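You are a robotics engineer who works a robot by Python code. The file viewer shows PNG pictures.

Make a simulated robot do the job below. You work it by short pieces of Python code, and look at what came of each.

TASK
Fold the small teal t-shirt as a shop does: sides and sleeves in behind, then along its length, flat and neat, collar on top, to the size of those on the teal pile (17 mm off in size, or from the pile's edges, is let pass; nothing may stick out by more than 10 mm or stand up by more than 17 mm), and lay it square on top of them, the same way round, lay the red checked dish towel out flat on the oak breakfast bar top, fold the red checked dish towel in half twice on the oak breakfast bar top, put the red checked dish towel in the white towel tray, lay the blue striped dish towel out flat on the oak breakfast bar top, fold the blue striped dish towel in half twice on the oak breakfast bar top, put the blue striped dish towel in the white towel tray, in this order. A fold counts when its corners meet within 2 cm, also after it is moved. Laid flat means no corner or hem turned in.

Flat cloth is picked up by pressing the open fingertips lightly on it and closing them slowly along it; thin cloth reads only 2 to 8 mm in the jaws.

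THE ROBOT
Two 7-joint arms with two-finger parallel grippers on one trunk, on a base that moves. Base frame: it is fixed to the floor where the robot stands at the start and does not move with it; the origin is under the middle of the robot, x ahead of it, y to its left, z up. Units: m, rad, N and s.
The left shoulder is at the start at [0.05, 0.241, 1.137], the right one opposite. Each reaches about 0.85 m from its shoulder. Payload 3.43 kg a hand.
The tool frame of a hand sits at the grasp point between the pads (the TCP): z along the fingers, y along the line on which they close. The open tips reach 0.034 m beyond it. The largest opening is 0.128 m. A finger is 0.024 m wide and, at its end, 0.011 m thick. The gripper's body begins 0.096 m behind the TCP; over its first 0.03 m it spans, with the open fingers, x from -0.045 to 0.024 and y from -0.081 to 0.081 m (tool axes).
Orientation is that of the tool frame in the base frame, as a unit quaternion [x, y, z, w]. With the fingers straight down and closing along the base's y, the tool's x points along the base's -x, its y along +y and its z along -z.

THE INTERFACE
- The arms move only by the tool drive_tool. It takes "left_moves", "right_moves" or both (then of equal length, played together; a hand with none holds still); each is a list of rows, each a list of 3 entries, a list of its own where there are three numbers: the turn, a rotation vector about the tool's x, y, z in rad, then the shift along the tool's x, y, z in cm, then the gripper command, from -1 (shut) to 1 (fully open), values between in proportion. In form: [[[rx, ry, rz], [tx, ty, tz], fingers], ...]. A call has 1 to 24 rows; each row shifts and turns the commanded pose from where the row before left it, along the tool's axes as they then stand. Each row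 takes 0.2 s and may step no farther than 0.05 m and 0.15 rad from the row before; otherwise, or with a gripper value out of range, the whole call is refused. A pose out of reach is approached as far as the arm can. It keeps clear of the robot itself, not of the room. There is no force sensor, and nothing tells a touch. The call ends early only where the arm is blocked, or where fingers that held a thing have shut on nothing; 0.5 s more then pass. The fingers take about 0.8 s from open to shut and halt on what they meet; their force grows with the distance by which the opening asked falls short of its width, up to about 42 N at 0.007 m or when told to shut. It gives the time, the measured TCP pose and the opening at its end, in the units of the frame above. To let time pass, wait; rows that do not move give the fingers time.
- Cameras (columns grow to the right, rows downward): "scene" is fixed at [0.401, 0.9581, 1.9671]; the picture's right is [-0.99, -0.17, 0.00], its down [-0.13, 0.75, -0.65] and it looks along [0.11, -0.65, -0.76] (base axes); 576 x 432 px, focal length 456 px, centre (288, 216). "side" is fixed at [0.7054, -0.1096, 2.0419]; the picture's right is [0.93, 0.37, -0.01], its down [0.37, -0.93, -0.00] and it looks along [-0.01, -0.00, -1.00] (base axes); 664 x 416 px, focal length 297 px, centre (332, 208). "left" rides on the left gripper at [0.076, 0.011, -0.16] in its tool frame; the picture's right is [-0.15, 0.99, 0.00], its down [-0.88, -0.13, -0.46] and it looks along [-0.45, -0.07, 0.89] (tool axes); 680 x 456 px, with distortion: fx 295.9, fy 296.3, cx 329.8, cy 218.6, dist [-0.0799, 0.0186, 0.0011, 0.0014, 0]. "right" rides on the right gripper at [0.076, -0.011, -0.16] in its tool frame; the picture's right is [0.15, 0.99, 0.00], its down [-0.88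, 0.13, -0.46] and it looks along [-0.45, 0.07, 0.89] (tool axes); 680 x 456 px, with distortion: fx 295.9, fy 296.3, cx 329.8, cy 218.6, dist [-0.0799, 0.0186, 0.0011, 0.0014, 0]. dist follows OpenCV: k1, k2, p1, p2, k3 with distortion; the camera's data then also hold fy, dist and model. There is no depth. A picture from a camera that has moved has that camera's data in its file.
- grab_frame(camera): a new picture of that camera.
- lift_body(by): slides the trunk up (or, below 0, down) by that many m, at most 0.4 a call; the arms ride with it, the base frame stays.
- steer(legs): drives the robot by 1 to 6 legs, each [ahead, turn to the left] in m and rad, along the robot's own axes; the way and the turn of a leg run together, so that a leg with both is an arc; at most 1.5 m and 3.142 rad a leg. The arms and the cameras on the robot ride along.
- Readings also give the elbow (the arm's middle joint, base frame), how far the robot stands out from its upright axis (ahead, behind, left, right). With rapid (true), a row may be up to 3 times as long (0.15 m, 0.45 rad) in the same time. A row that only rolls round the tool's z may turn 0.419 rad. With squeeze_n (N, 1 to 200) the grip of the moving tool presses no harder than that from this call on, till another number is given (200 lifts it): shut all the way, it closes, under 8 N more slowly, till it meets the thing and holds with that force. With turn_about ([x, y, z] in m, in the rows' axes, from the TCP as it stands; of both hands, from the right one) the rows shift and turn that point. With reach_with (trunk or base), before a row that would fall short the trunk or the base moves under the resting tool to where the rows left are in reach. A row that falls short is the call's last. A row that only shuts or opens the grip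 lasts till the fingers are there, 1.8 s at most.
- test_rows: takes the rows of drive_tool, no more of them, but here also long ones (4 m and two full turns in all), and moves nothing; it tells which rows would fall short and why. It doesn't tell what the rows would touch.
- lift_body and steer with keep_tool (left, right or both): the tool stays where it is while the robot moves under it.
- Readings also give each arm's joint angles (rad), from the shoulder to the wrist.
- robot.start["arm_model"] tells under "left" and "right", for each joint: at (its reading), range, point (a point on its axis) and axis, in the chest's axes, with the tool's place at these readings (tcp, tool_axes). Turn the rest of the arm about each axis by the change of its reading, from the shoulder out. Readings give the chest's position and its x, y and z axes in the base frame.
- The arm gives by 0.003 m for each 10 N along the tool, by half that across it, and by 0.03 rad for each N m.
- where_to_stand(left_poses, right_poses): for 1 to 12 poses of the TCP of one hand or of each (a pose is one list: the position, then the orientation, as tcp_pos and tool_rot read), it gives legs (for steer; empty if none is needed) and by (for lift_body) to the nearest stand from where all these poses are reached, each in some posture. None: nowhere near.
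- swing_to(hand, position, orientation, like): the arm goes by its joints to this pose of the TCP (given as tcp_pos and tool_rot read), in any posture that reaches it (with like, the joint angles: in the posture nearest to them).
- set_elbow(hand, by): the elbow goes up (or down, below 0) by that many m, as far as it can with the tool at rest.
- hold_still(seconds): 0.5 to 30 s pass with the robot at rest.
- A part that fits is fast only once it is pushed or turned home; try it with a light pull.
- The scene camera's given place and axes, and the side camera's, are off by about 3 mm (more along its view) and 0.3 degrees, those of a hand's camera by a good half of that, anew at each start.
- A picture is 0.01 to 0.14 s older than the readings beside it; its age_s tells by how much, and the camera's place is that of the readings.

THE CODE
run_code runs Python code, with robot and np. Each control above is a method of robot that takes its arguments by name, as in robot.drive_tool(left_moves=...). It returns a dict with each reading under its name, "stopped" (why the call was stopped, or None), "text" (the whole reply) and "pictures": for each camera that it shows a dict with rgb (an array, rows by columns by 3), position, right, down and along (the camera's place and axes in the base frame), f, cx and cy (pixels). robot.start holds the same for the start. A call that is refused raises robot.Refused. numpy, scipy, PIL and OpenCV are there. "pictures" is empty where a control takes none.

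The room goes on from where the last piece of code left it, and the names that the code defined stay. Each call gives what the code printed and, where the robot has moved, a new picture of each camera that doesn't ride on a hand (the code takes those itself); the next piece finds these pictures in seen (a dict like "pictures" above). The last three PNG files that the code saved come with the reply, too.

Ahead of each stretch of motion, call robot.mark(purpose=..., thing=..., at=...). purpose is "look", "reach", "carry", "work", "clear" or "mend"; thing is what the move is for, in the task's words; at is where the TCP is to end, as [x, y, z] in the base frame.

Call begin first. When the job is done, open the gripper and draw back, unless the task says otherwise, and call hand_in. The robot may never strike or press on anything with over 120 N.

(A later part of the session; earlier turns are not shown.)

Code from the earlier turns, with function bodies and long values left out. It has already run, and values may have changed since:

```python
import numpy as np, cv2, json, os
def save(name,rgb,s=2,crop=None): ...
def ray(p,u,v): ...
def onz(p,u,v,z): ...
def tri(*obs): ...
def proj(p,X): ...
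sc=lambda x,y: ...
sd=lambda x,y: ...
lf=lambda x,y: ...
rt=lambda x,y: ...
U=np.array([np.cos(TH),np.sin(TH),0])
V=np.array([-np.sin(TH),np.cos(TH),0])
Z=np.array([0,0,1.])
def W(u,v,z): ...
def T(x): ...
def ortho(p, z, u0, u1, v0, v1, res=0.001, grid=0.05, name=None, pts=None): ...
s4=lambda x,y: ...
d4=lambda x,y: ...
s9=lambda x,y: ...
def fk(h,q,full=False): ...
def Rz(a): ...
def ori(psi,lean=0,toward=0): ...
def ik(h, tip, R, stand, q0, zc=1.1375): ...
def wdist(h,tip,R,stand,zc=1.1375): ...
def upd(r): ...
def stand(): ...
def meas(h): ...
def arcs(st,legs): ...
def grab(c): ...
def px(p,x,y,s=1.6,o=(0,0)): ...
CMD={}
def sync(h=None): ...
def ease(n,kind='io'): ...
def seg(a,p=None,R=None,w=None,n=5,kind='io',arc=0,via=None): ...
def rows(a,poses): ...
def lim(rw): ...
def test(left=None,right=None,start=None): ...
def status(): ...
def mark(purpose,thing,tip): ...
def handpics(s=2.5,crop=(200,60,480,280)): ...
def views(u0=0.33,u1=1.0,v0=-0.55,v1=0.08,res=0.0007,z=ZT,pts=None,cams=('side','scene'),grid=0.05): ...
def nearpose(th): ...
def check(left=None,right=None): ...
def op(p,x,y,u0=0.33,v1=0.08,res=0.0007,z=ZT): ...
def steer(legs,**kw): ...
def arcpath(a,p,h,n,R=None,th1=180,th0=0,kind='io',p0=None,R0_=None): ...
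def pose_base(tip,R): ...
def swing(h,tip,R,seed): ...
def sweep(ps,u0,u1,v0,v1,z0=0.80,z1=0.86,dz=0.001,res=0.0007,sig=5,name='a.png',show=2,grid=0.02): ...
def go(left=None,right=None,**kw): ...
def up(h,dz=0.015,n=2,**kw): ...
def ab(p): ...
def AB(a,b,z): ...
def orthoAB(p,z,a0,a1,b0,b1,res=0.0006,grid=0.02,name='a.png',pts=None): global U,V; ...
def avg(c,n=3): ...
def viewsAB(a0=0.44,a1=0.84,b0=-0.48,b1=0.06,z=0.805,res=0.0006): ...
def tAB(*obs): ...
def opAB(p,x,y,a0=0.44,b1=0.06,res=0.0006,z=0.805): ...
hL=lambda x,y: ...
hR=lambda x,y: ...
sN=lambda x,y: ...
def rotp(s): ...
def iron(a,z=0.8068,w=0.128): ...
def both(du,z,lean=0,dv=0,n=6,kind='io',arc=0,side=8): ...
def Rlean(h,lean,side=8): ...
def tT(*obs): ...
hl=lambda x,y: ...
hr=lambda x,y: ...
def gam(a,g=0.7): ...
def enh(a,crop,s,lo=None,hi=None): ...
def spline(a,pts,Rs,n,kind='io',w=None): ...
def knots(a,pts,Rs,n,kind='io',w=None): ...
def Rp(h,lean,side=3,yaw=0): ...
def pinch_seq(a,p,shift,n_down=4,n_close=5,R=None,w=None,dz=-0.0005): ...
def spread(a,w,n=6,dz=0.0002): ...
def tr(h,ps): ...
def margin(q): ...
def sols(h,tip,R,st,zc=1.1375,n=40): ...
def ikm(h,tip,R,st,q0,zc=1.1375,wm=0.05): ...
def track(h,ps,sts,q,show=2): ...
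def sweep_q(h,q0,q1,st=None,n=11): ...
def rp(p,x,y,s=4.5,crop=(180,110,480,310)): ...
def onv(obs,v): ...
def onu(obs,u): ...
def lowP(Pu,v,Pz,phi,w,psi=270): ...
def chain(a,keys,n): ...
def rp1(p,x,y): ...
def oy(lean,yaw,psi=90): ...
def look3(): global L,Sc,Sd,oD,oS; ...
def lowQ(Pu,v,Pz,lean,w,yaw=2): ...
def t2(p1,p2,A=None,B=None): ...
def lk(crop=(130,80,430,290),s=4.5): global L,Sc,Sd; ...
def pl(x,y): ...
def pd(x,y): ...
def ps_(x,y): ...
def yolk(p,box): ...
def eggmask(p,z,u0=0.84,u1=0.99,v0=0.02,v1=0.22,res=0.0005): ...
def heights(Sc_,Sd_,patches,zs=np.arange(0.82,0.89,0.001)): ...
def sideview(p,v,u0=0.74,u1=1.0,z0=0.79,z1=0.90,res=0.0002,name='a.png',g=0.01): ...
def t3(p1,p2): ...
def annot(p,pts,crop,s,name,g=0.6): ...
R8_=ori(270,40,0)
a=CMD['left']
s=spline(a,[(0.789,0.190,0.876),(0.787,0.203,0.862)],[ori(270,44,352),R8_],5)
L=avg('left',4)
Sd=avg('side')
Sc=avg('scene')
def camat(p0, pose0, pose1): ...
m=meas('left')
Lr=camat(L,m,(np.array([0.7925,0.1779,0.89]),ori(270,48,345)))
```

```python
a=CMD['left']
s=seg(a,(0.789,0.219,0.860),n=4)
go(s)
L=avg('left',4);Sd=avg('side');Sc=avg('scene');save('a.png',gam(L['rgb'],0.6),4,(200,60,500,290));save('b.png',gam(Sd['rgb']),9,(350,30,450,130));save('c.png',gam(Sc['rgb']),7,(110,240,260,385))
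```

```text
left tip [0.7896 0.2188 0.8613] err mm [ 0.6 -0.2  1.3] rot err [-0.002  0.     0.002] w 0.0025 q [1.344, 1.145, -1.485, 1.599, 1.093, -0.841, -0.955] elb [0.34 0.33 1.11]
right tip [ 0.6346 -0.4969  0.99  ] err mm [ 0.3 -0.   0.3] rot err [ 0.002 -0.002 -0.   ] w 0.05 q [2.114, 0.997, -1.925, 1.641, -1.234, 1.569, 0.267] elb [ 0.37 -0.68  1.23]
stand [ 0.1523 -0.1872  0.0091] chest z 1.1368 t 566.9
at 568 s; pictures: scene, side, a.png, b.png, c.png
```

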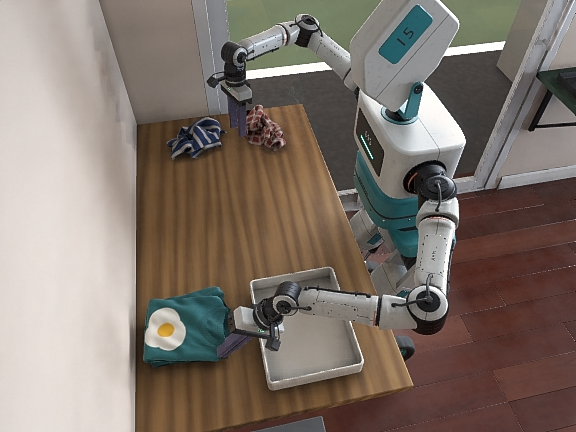

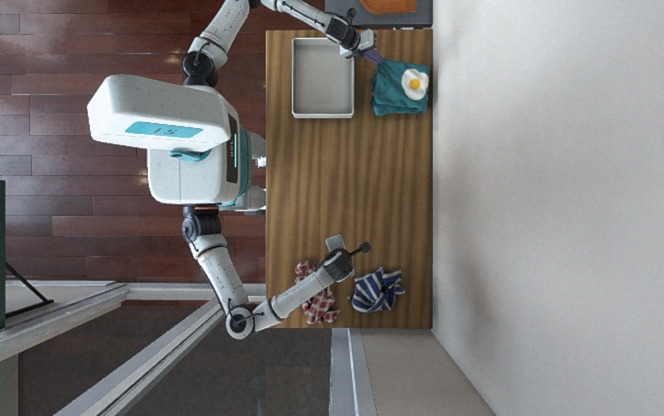

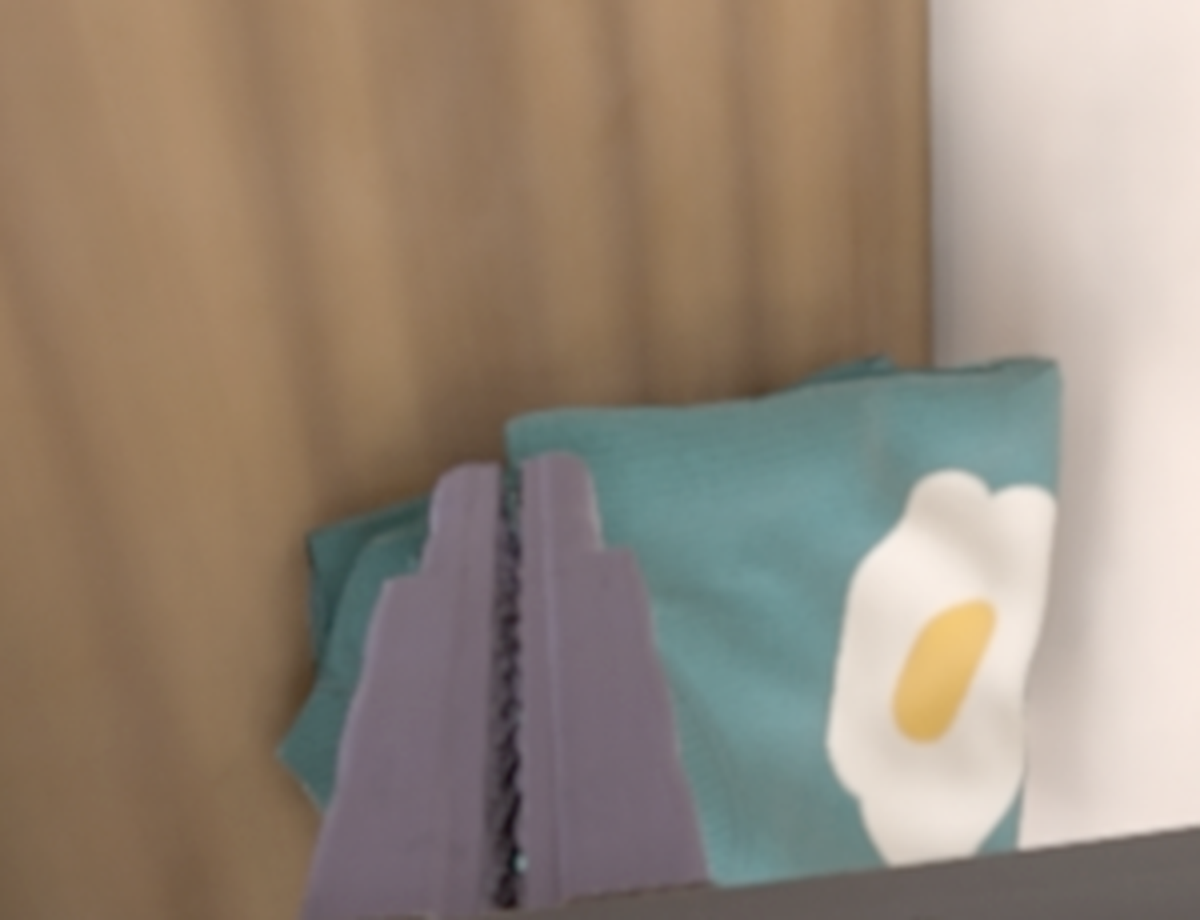

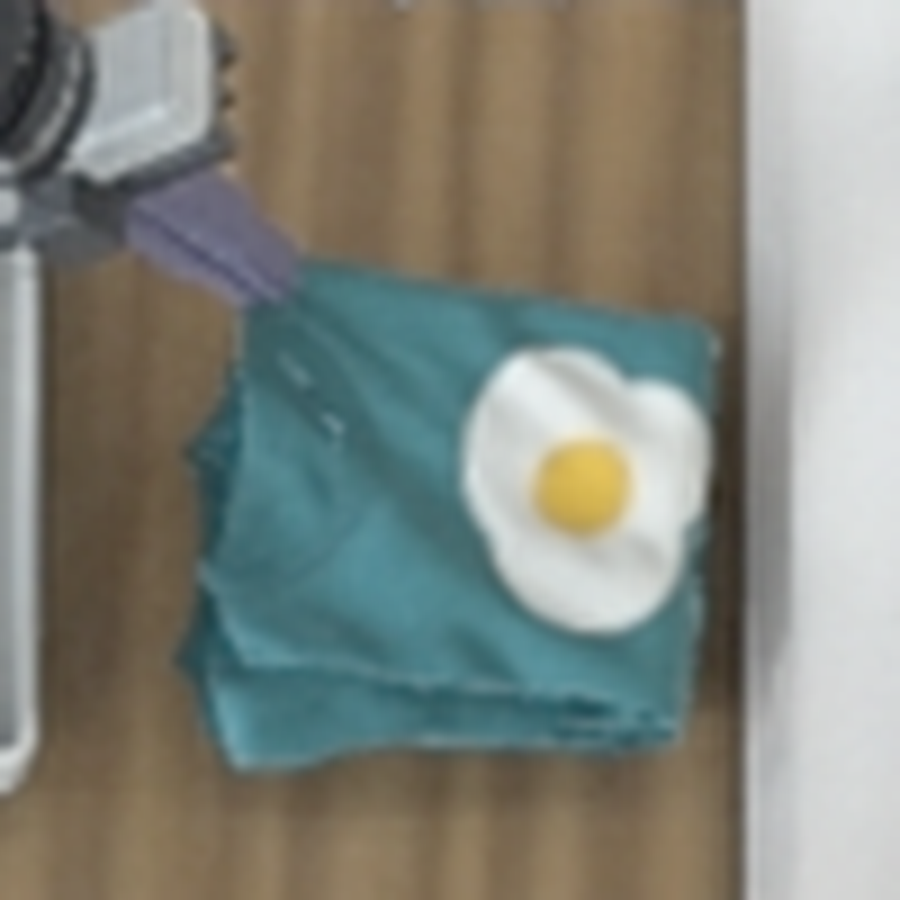

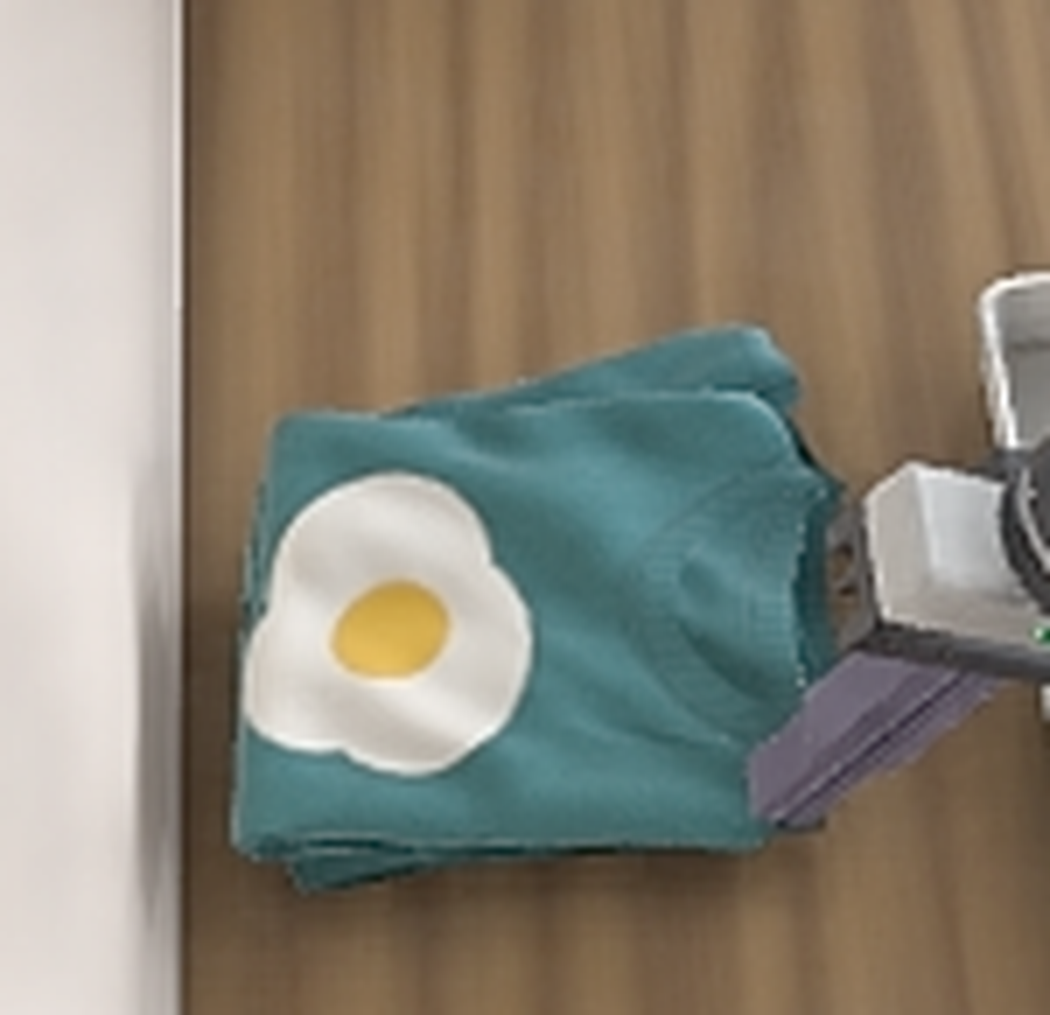

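```python
a=CMD['left']
s=spline(a,[(0.791,0.208,0.876),(0.793,0.188,0.888)],[ori(270,48,345),ori(270,56,332)],6)
go(s)
L=avg('left',8);Sd=avg('side');Sc=avg('scene');save('a.png',gam(L['rgb'],0.6),5,(220,60,480,270));save('b.png',gam(Sd['rgb']),9,(350,30,450,130));save('c.png',gam(Sc['rgb'],0.6),12,(150,300,250,375))
```

```text
left tip [0.7933 0.1885 0.8897] err mm [0.3 0.5 1.7] rot err [ 0.002 -0.003 -0.004] w 0.0025 q [1.145, 1.25, -1.326, 1.497, 1.925, -0.485, -1.658] elb [0.3  0.34 1.09]
right tip [ 0.6346 -0.497   0.99  ] err mm [ 0.2 -0.1  0.3] rot err [ 0.002 -0.002 -0.   ] w 0.05 q [2.114, 0.997, -1.925, 1.641, -1.234, 1.569, 0.267] elb [ 0.37 -0.68  1.23]
stand [ 0.1523 -0.1872  0.0091] chest z 1.1368 t 569.4
at 570 s; pictures: scene, side, a.png, b.png, c.png
```

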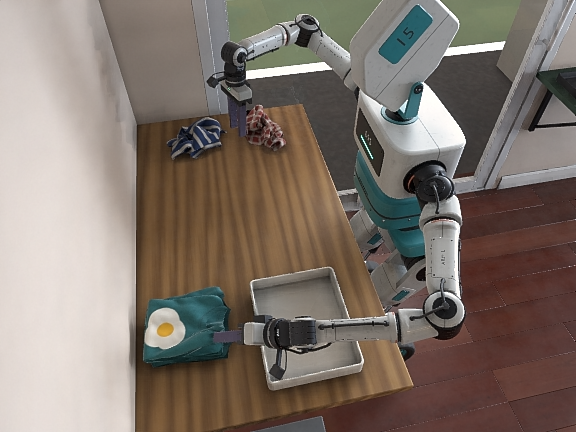

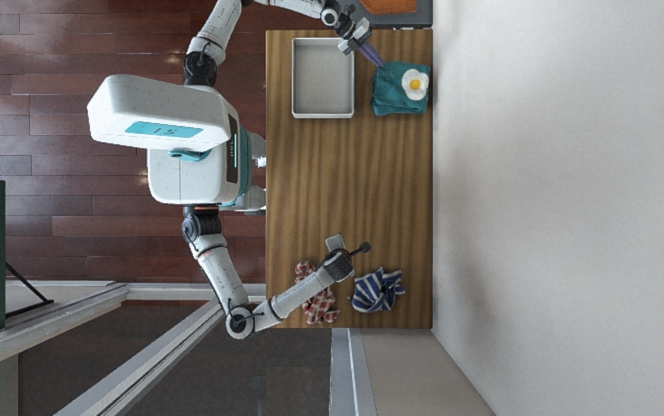

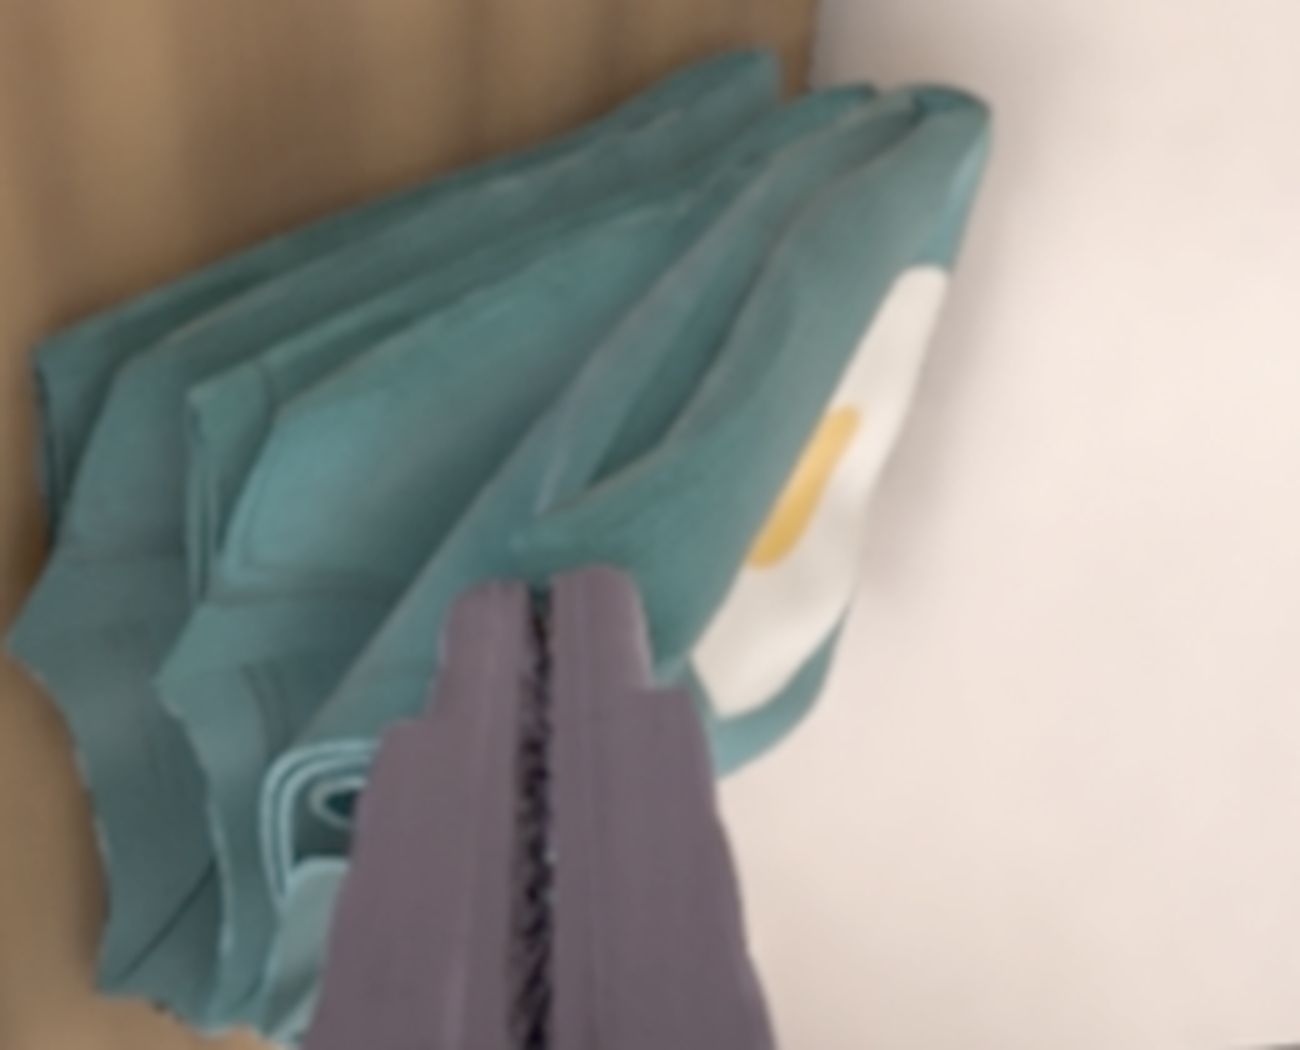

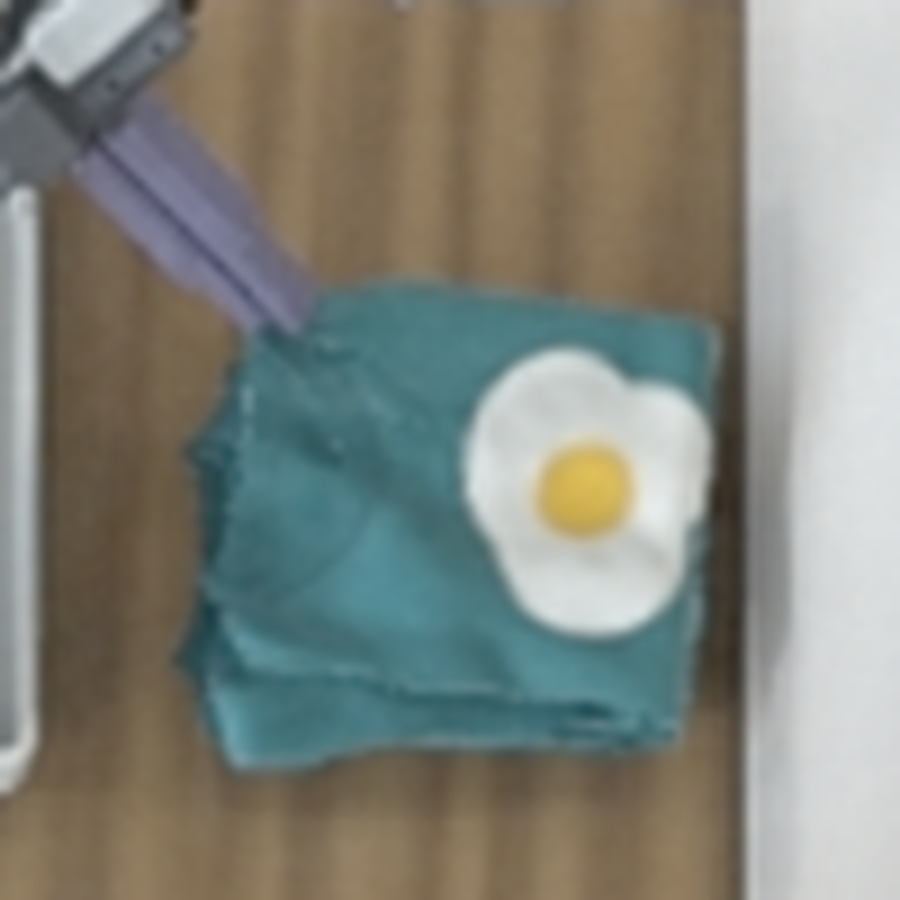

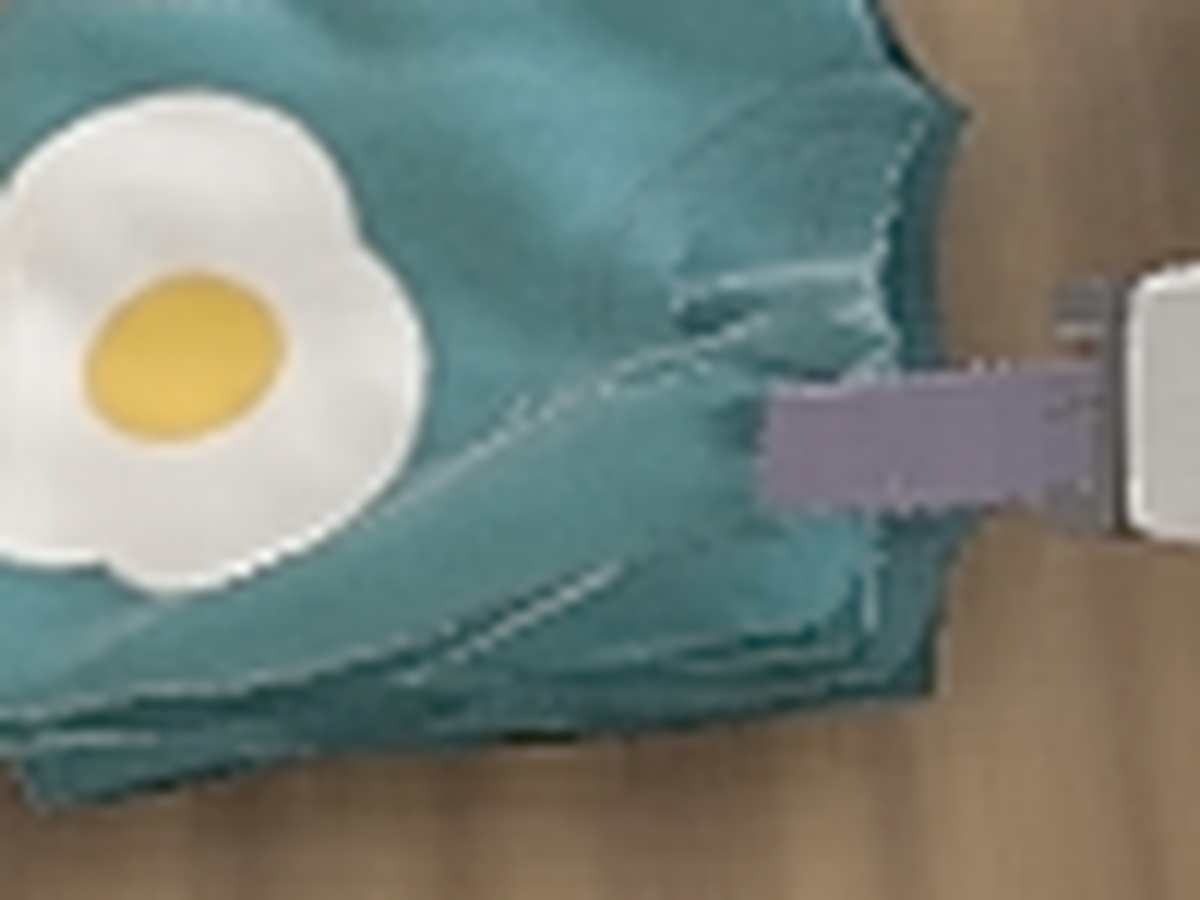

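```python
print(T(np.array(L['position'])))
for q in [(370,745),(285,765),(268,820),(285,895),(320,800),(330,865),(265,1020),(160,683),(220,1030)]:
    print(q,[T(onu(*px(L,*q,5,(220,60)),u)).round(3).tolist() for u in (0.765,0.775,0.785,0.795)])
save('a.png',gam(L['rgb'],0.55),8,(230,180,340,330))
```

```text
[0.6731 0.3344 0.9772]
Traceback (most recent call last):
  File "code205", line 3, in <module>
    print(q,[T(onu(*px(L,*q,5,(220,60)),u)).round(3).tolist() for u in (0.765,0.775,0.785,0.795)])
               ~~~^^^^^^^^^^^^^^^^^^^^^^^^
TypeError: onu() takes 2 positional arguments but 4 were given
at 570 s; pictures: none, as the robot has not moved
```

```python
for q in [(370,745),(285,765),(268,820),(285,895),(320,800),(330,865),(265,1020),(160,683),(220,1030)]:
    print(q,[np.round(onu(px(L,*q,5,(220,60)),u),3).tolist() for u in (0.765,0.775,0.785,0.795)])
save('a.png',gam(L['rgb'],0.55),8,(230,180,340,330))
```

```text
(370, 745) [[0.765, 0.187, 0.882], [0.775, 0.171, 0.872], [0.785, 0.155, 0.862], [0.795, 0.139, 0.851]]
(285, 765) [[0.765, 0.169, 0.864], [0.775, 0.151, 0.852], [0.785, 0.134, 0.84], [0.795, 0.116, 0.827]]
(268, 820) [[0.765, 0.152, 0.858], [0.775, 0.132, 0.845], [0.785, 0.112, 0.832], [0.795, 0.092, 0.819]]
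(285, 895) [[0.765, 0.133, 0.859], [0.775, 0.111, 0.847], [0.785, 0.089, 0.834], [0.795, 0.067, 0.821]]
(320, 800) [[0.765, 0.167, 0.871], [0.775, 0.148, 0.859], [0.785, 0.13, 0.848], [0.795, 0.112, 0.836]]
(330, 865) [[0.765, 0.152, 0.872], [0.775, 0.132, 0.86], [0.785, 0.112, 0.849], [0.795, 0.092, 0.837]]
(265, 1020) [[0.765, 0.08, 0.847], [0.775, 0.052, 0.833], [0.785, 0.024, 0.818], [0.795, -0.004, 0.804]]
(160, 683) [[0.765, 0.168, 0.837], [0.775, 0.15, 0.821], [0.785, 0.132, 0.806], [0.795, 0.114, 0.791]]
(220, 1030) [[0.765, 0.057, 0.83], [0.775, 0.027, 0.814], [0.785, -0.003, 0.798], [0.795, -0.033, 0.782]]
at 570 s; pictures: a.png
```

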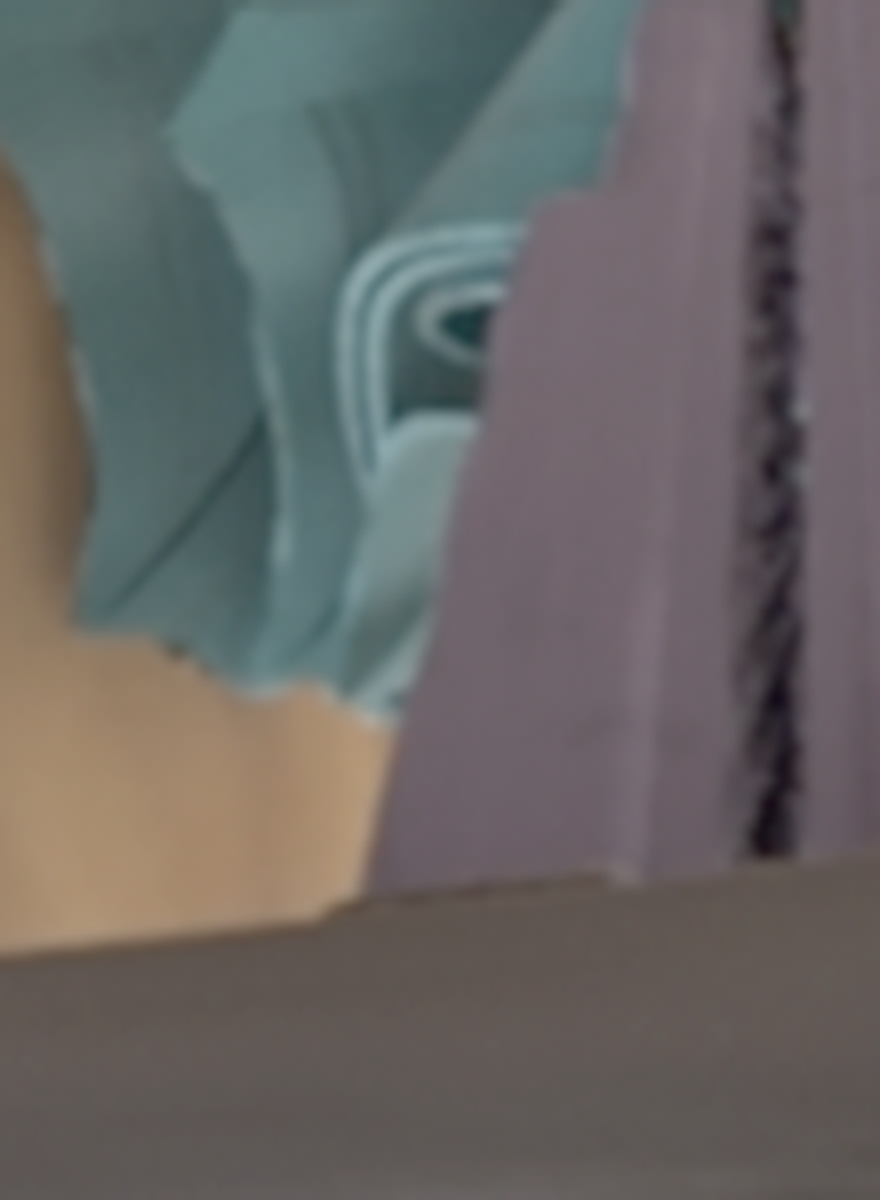

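```python
a=CMD['left']
mark('work','shoulder and hem corner of the teal t-shirt',(0.787,0.187,0.852))
s=spline(a,[(0.789,0.190,0.872),(0.787,0.188,0.852)],[ori(270,46,346),ori(270,34,0)],6)
s+=seg(s[-1],(0.777,0.188,0.8475),ori(270,30,0),w=0.022,n=3,kind='l')
s+=spline(s[-1],[(0.768,0.188,0.852),(0.757,0.185,0.875),(0.755,0.165,0.905)],[ori(270,30,0),ori(275,28,0),ori(295,22,0)],6,kind='i',w=[0.026,0.03,0.035])
mark('reach','hem flap of the teal t-shirt',(0.77,0.03,0.905))
s+=spline(s[-1],[(0.76,0.10,0.92),(0.77,0.03,0.91)],[ori(330,14,0),ori(360,8,0)],8,kind='o',w=[0.05,0.06])
go(s);lk((200,40,560,280),3.7)
ortho(dict(L,rgb=gam(L['rgb'])),0.855,0.70,1.02,-0.03,0.26,0.0003,0.02,name='c.png')
```

```text
left tip [0.7695 0.0299 0.9116] err mm [-0.5 -0.1  1.6] rot err [ 0.001 -0.001  0.001] w 0.0604 q [1.576, 0.499, -1.435, 1.138, 1.433, -1.585, 0.62] elb [0.48 0.19 1.14]
right tip [ 0.6346 -0.4969  0.99  ] err mm [ 0.3 -0.   0.3] rot err [ 0.002 -0.002 -0.   ] w 0.05 q [2.112, 0.997, -1.927, 1.642, -1.236, 1.567, 0.267] elb [ 0.37 -0.68  1.23]
stand [ 0.1523 -0.1871  0.0091] chest z 1.1379 t 576.4
at 576 s; pictures: scene, side, a.png, b.png, c.png
```

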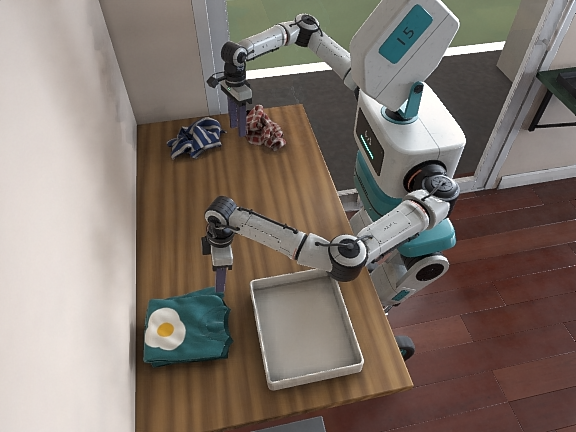

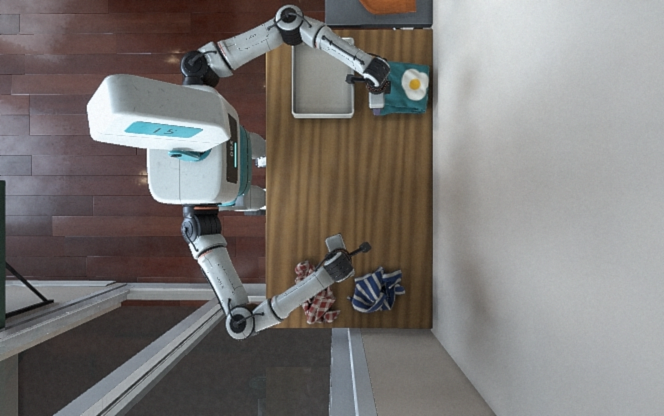

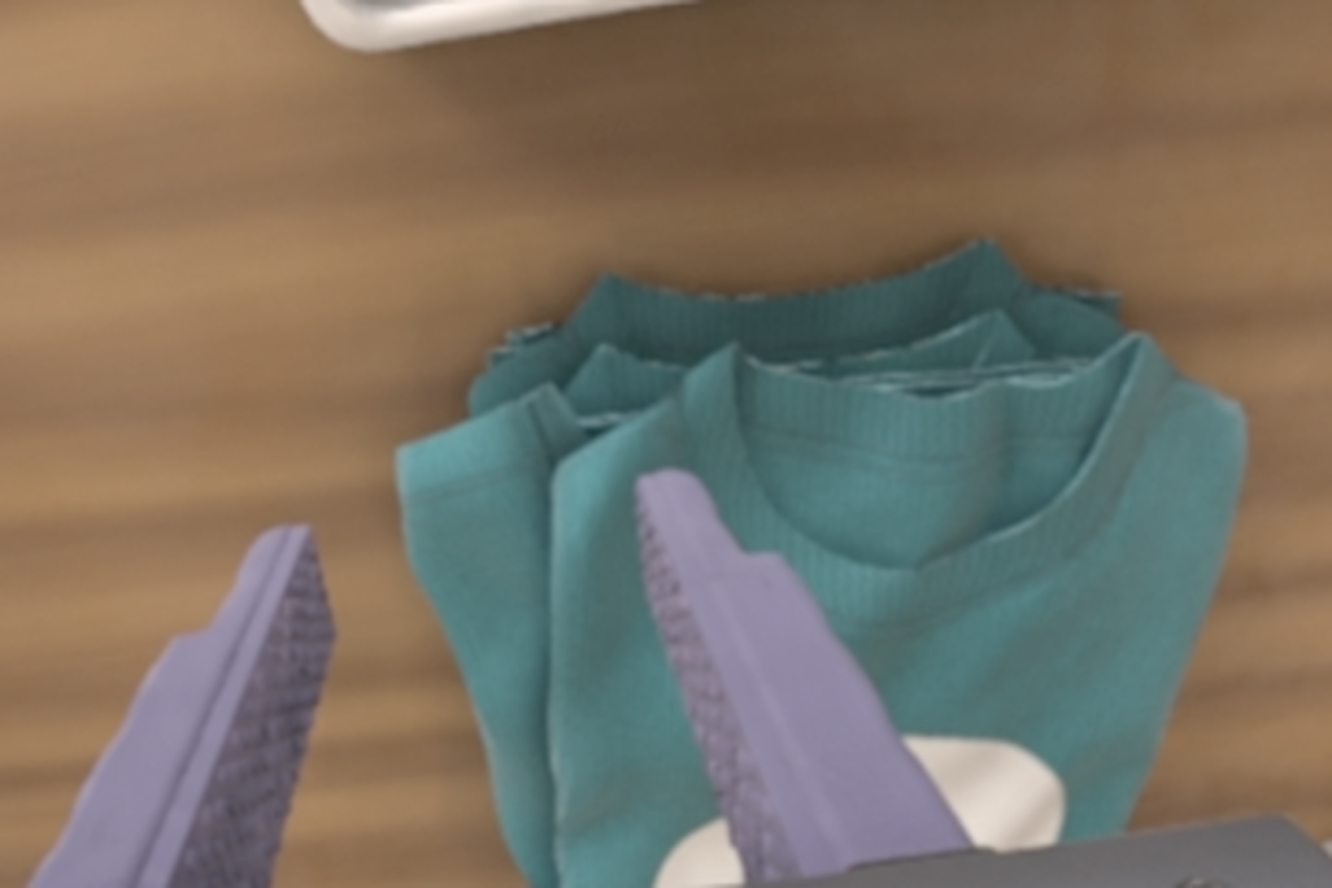

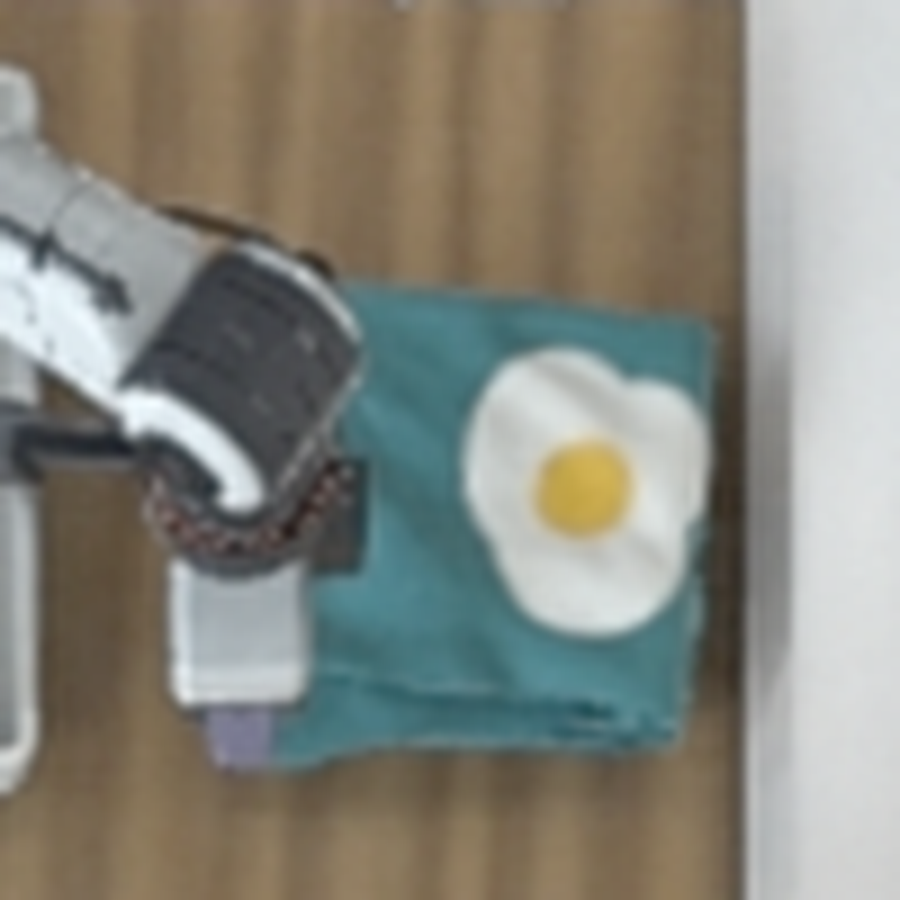

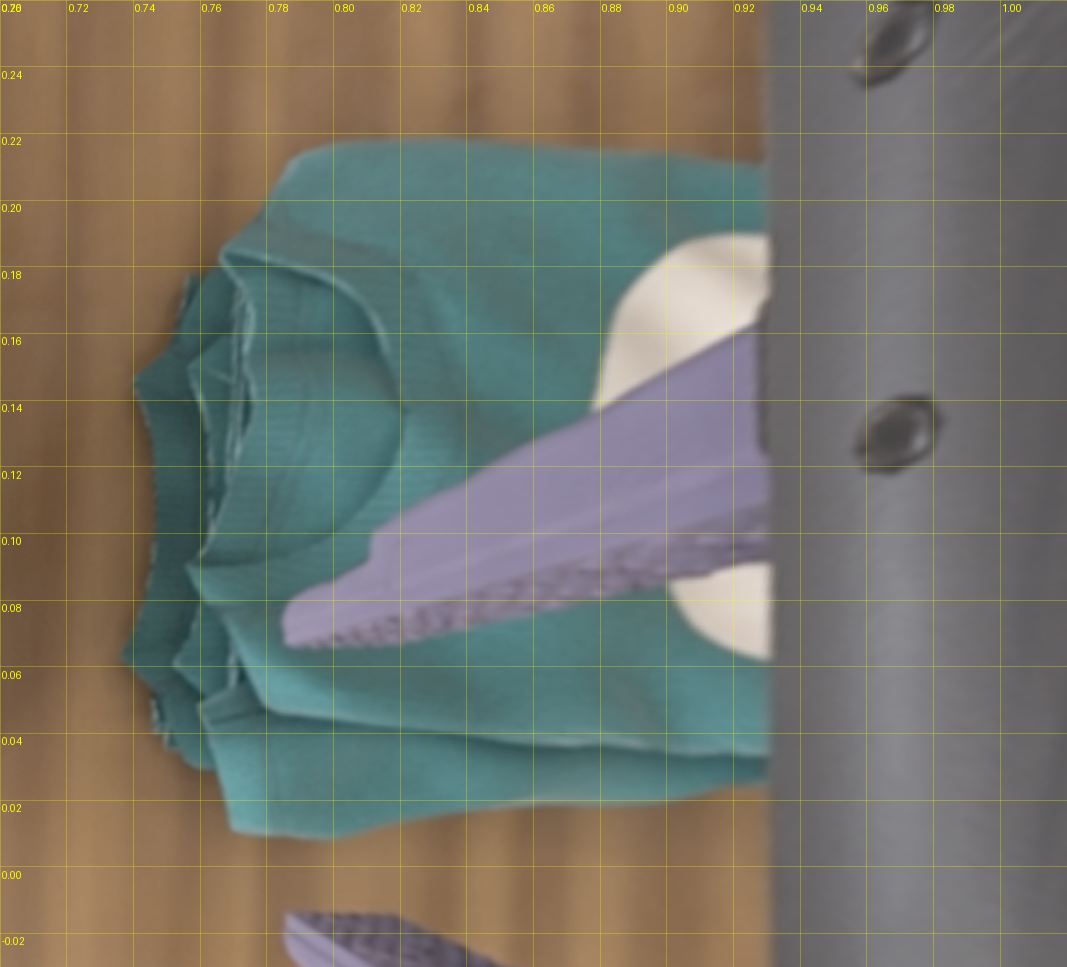

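```python
a=CMD['left']
mark('work','hem flap of the teal t-shirt',(0.792,0.038,0.845))
R9_=ori(0,3,0)
s=spline(a,[(0.787,0.018,0.875),(0.792,0.015,0.852)],[R9_,R9_],5,kind='i',w=[0.016,0.013])
s+=seg(s[-1],(0.792,0.015,0.8395),n=2,kind='o')
go(s);lk((200,60,540,280),4)
```

```text
left tip [0.7917 0.0157 0.8463] err mm [-0.3  0.7  6.8] rot err [ 0.002 -0.001  0.002] w 0.0125 q [1.485, 0.297, -1.443, 0.763, 1.415, -1.534, 0.452] elb [0.5  0.13 1.12]
right tip [ 0.634  -0.4969  0.9903] err mm [-0.4 -0.1  0.6] rot err [ 0.002 -0.002 -0.   ] w 0.05 q [2.112, 0.998, -1.927, 1.642, -1.236, 1.567, 0.267] elb [ 0.37 -0.68  1.23]
stand [ 0.1523 -0.1871  0.0091] chest z 1.1381 t 578.2
at 582 s; pictures: scene, side, a.png, c.png, b.png
```

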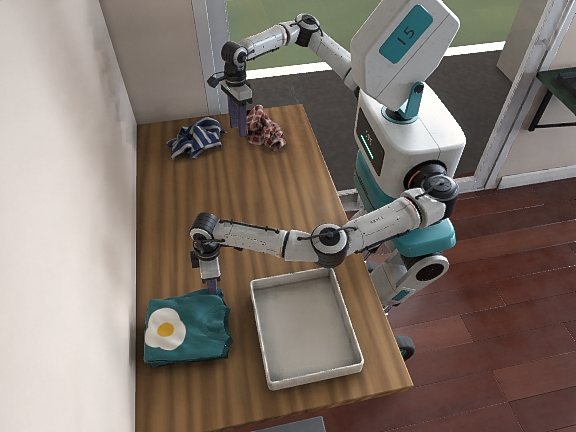

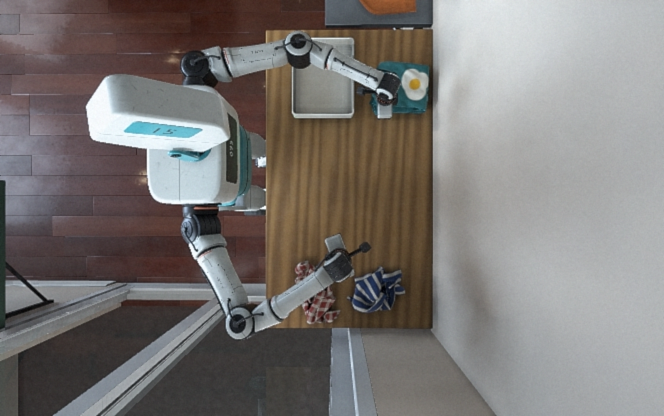

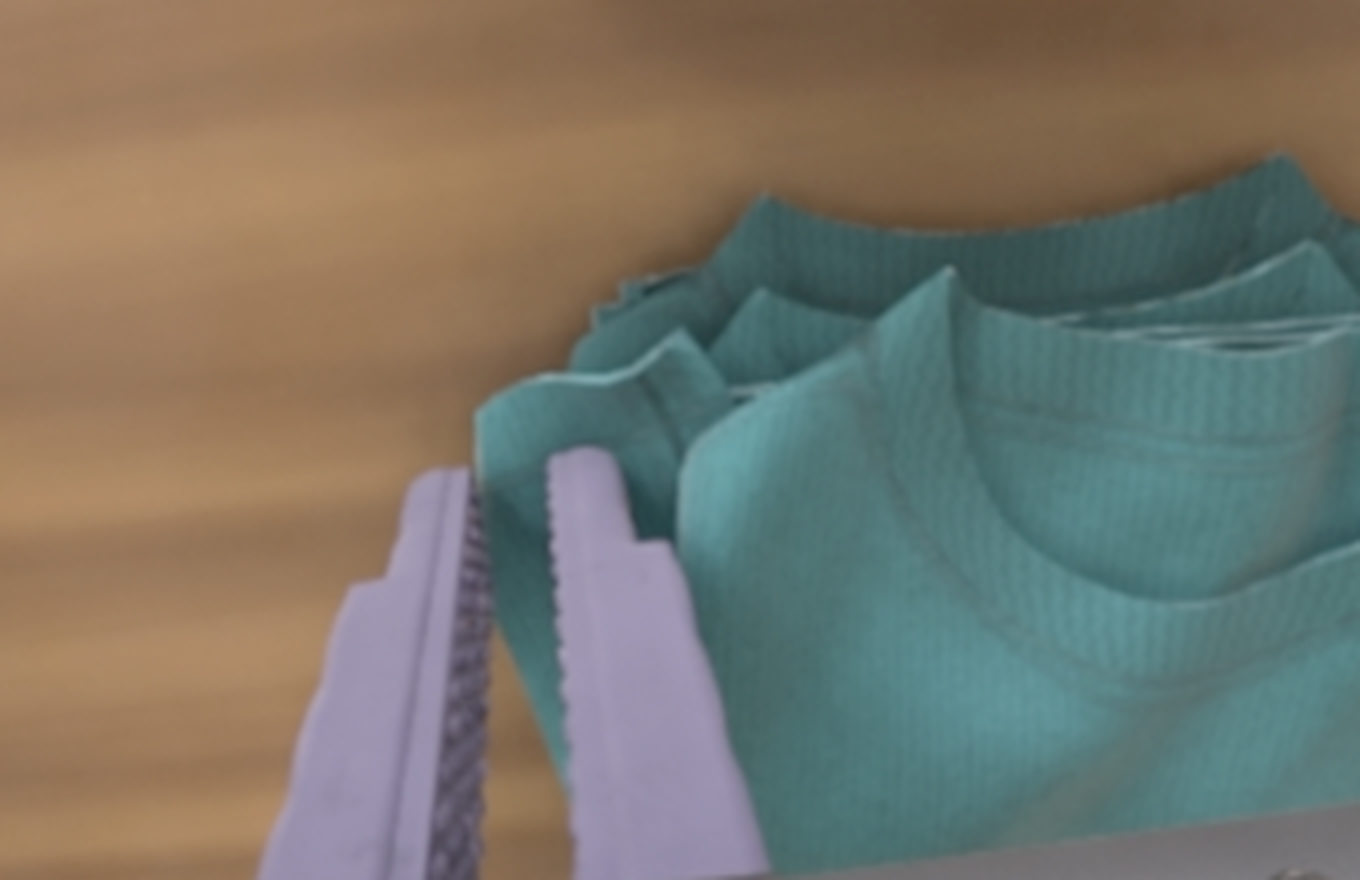

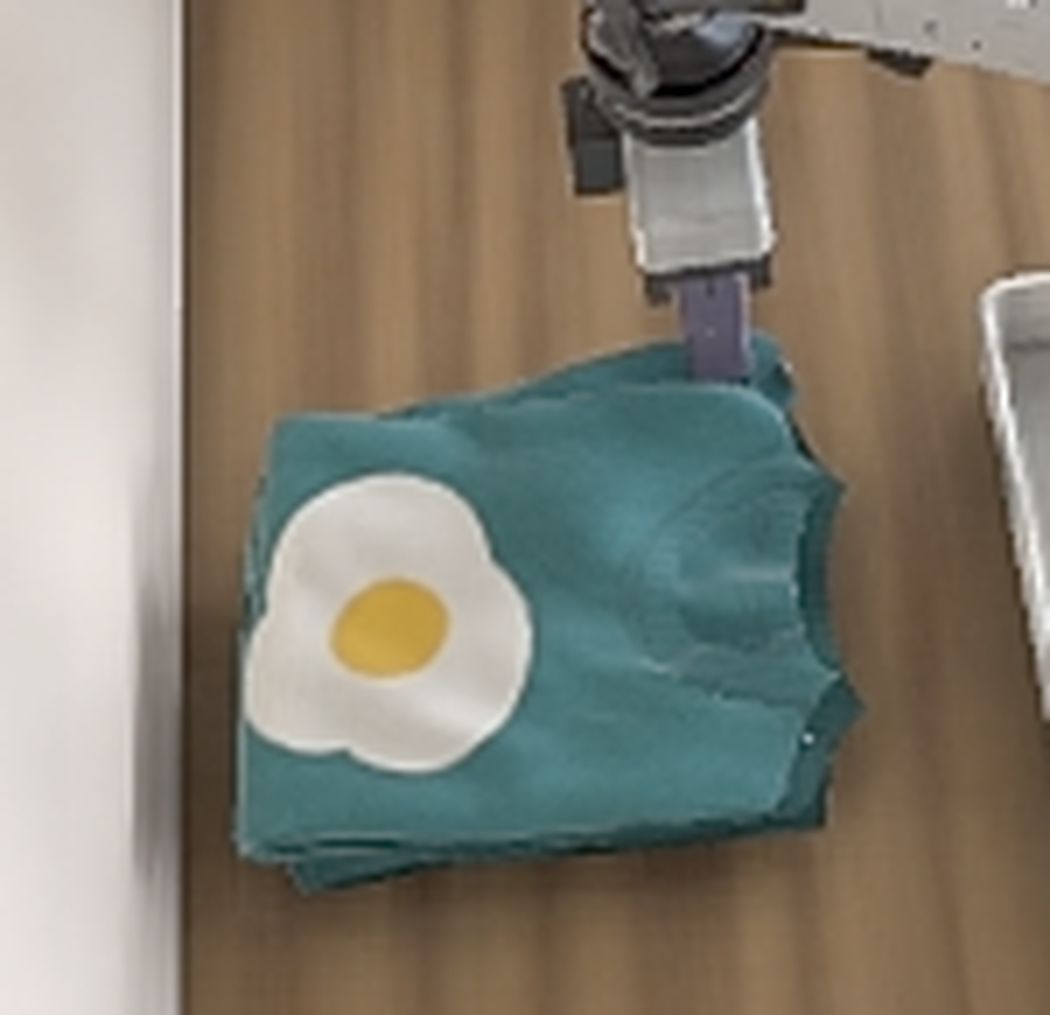

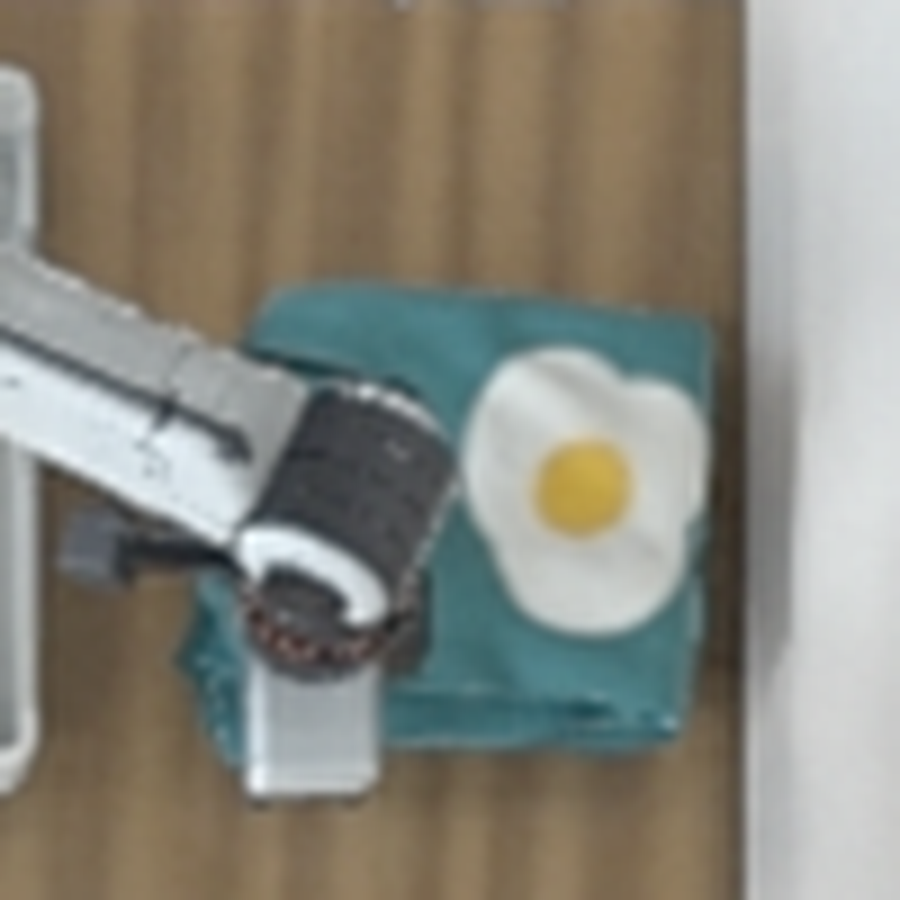

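```python
a=CMD['left']
s=seg(a,(0.792,0.015,0.8468),n=1,kind='l')
s+=seg(s[-1],(0.792,0.031,0.8468),n=4)
go(s);lk((200,60,540,280),4)
```

```text
left tip [0.792  0.0312 0.8492] err mm [-0.   0.2  2.4] rot err [-0.002 -0.002 -0.   ] w 0.0123 q [1.485, 0.33, -1.431, 0.775, 1.415, -1.541, 0.429] elb [0.5  0.14 1.12]
right tip [ 0.6346 -0.497   0.9901] err mm [ 0.2 -0.1  0.4] rot err [ 0.002 -0.002 -0.   ] w 0.05 q [2.112, 0.998, -1.927, 1.641, -1.236, 1.567, 0.267] elb [ 0.37 -0.68  1.23]
stand [ 0.1523 -0.1872  0.0091] chest z 1.1379 t 583.2
at 583 s; pictures: scene, side, a.png, c.png, b.png
```

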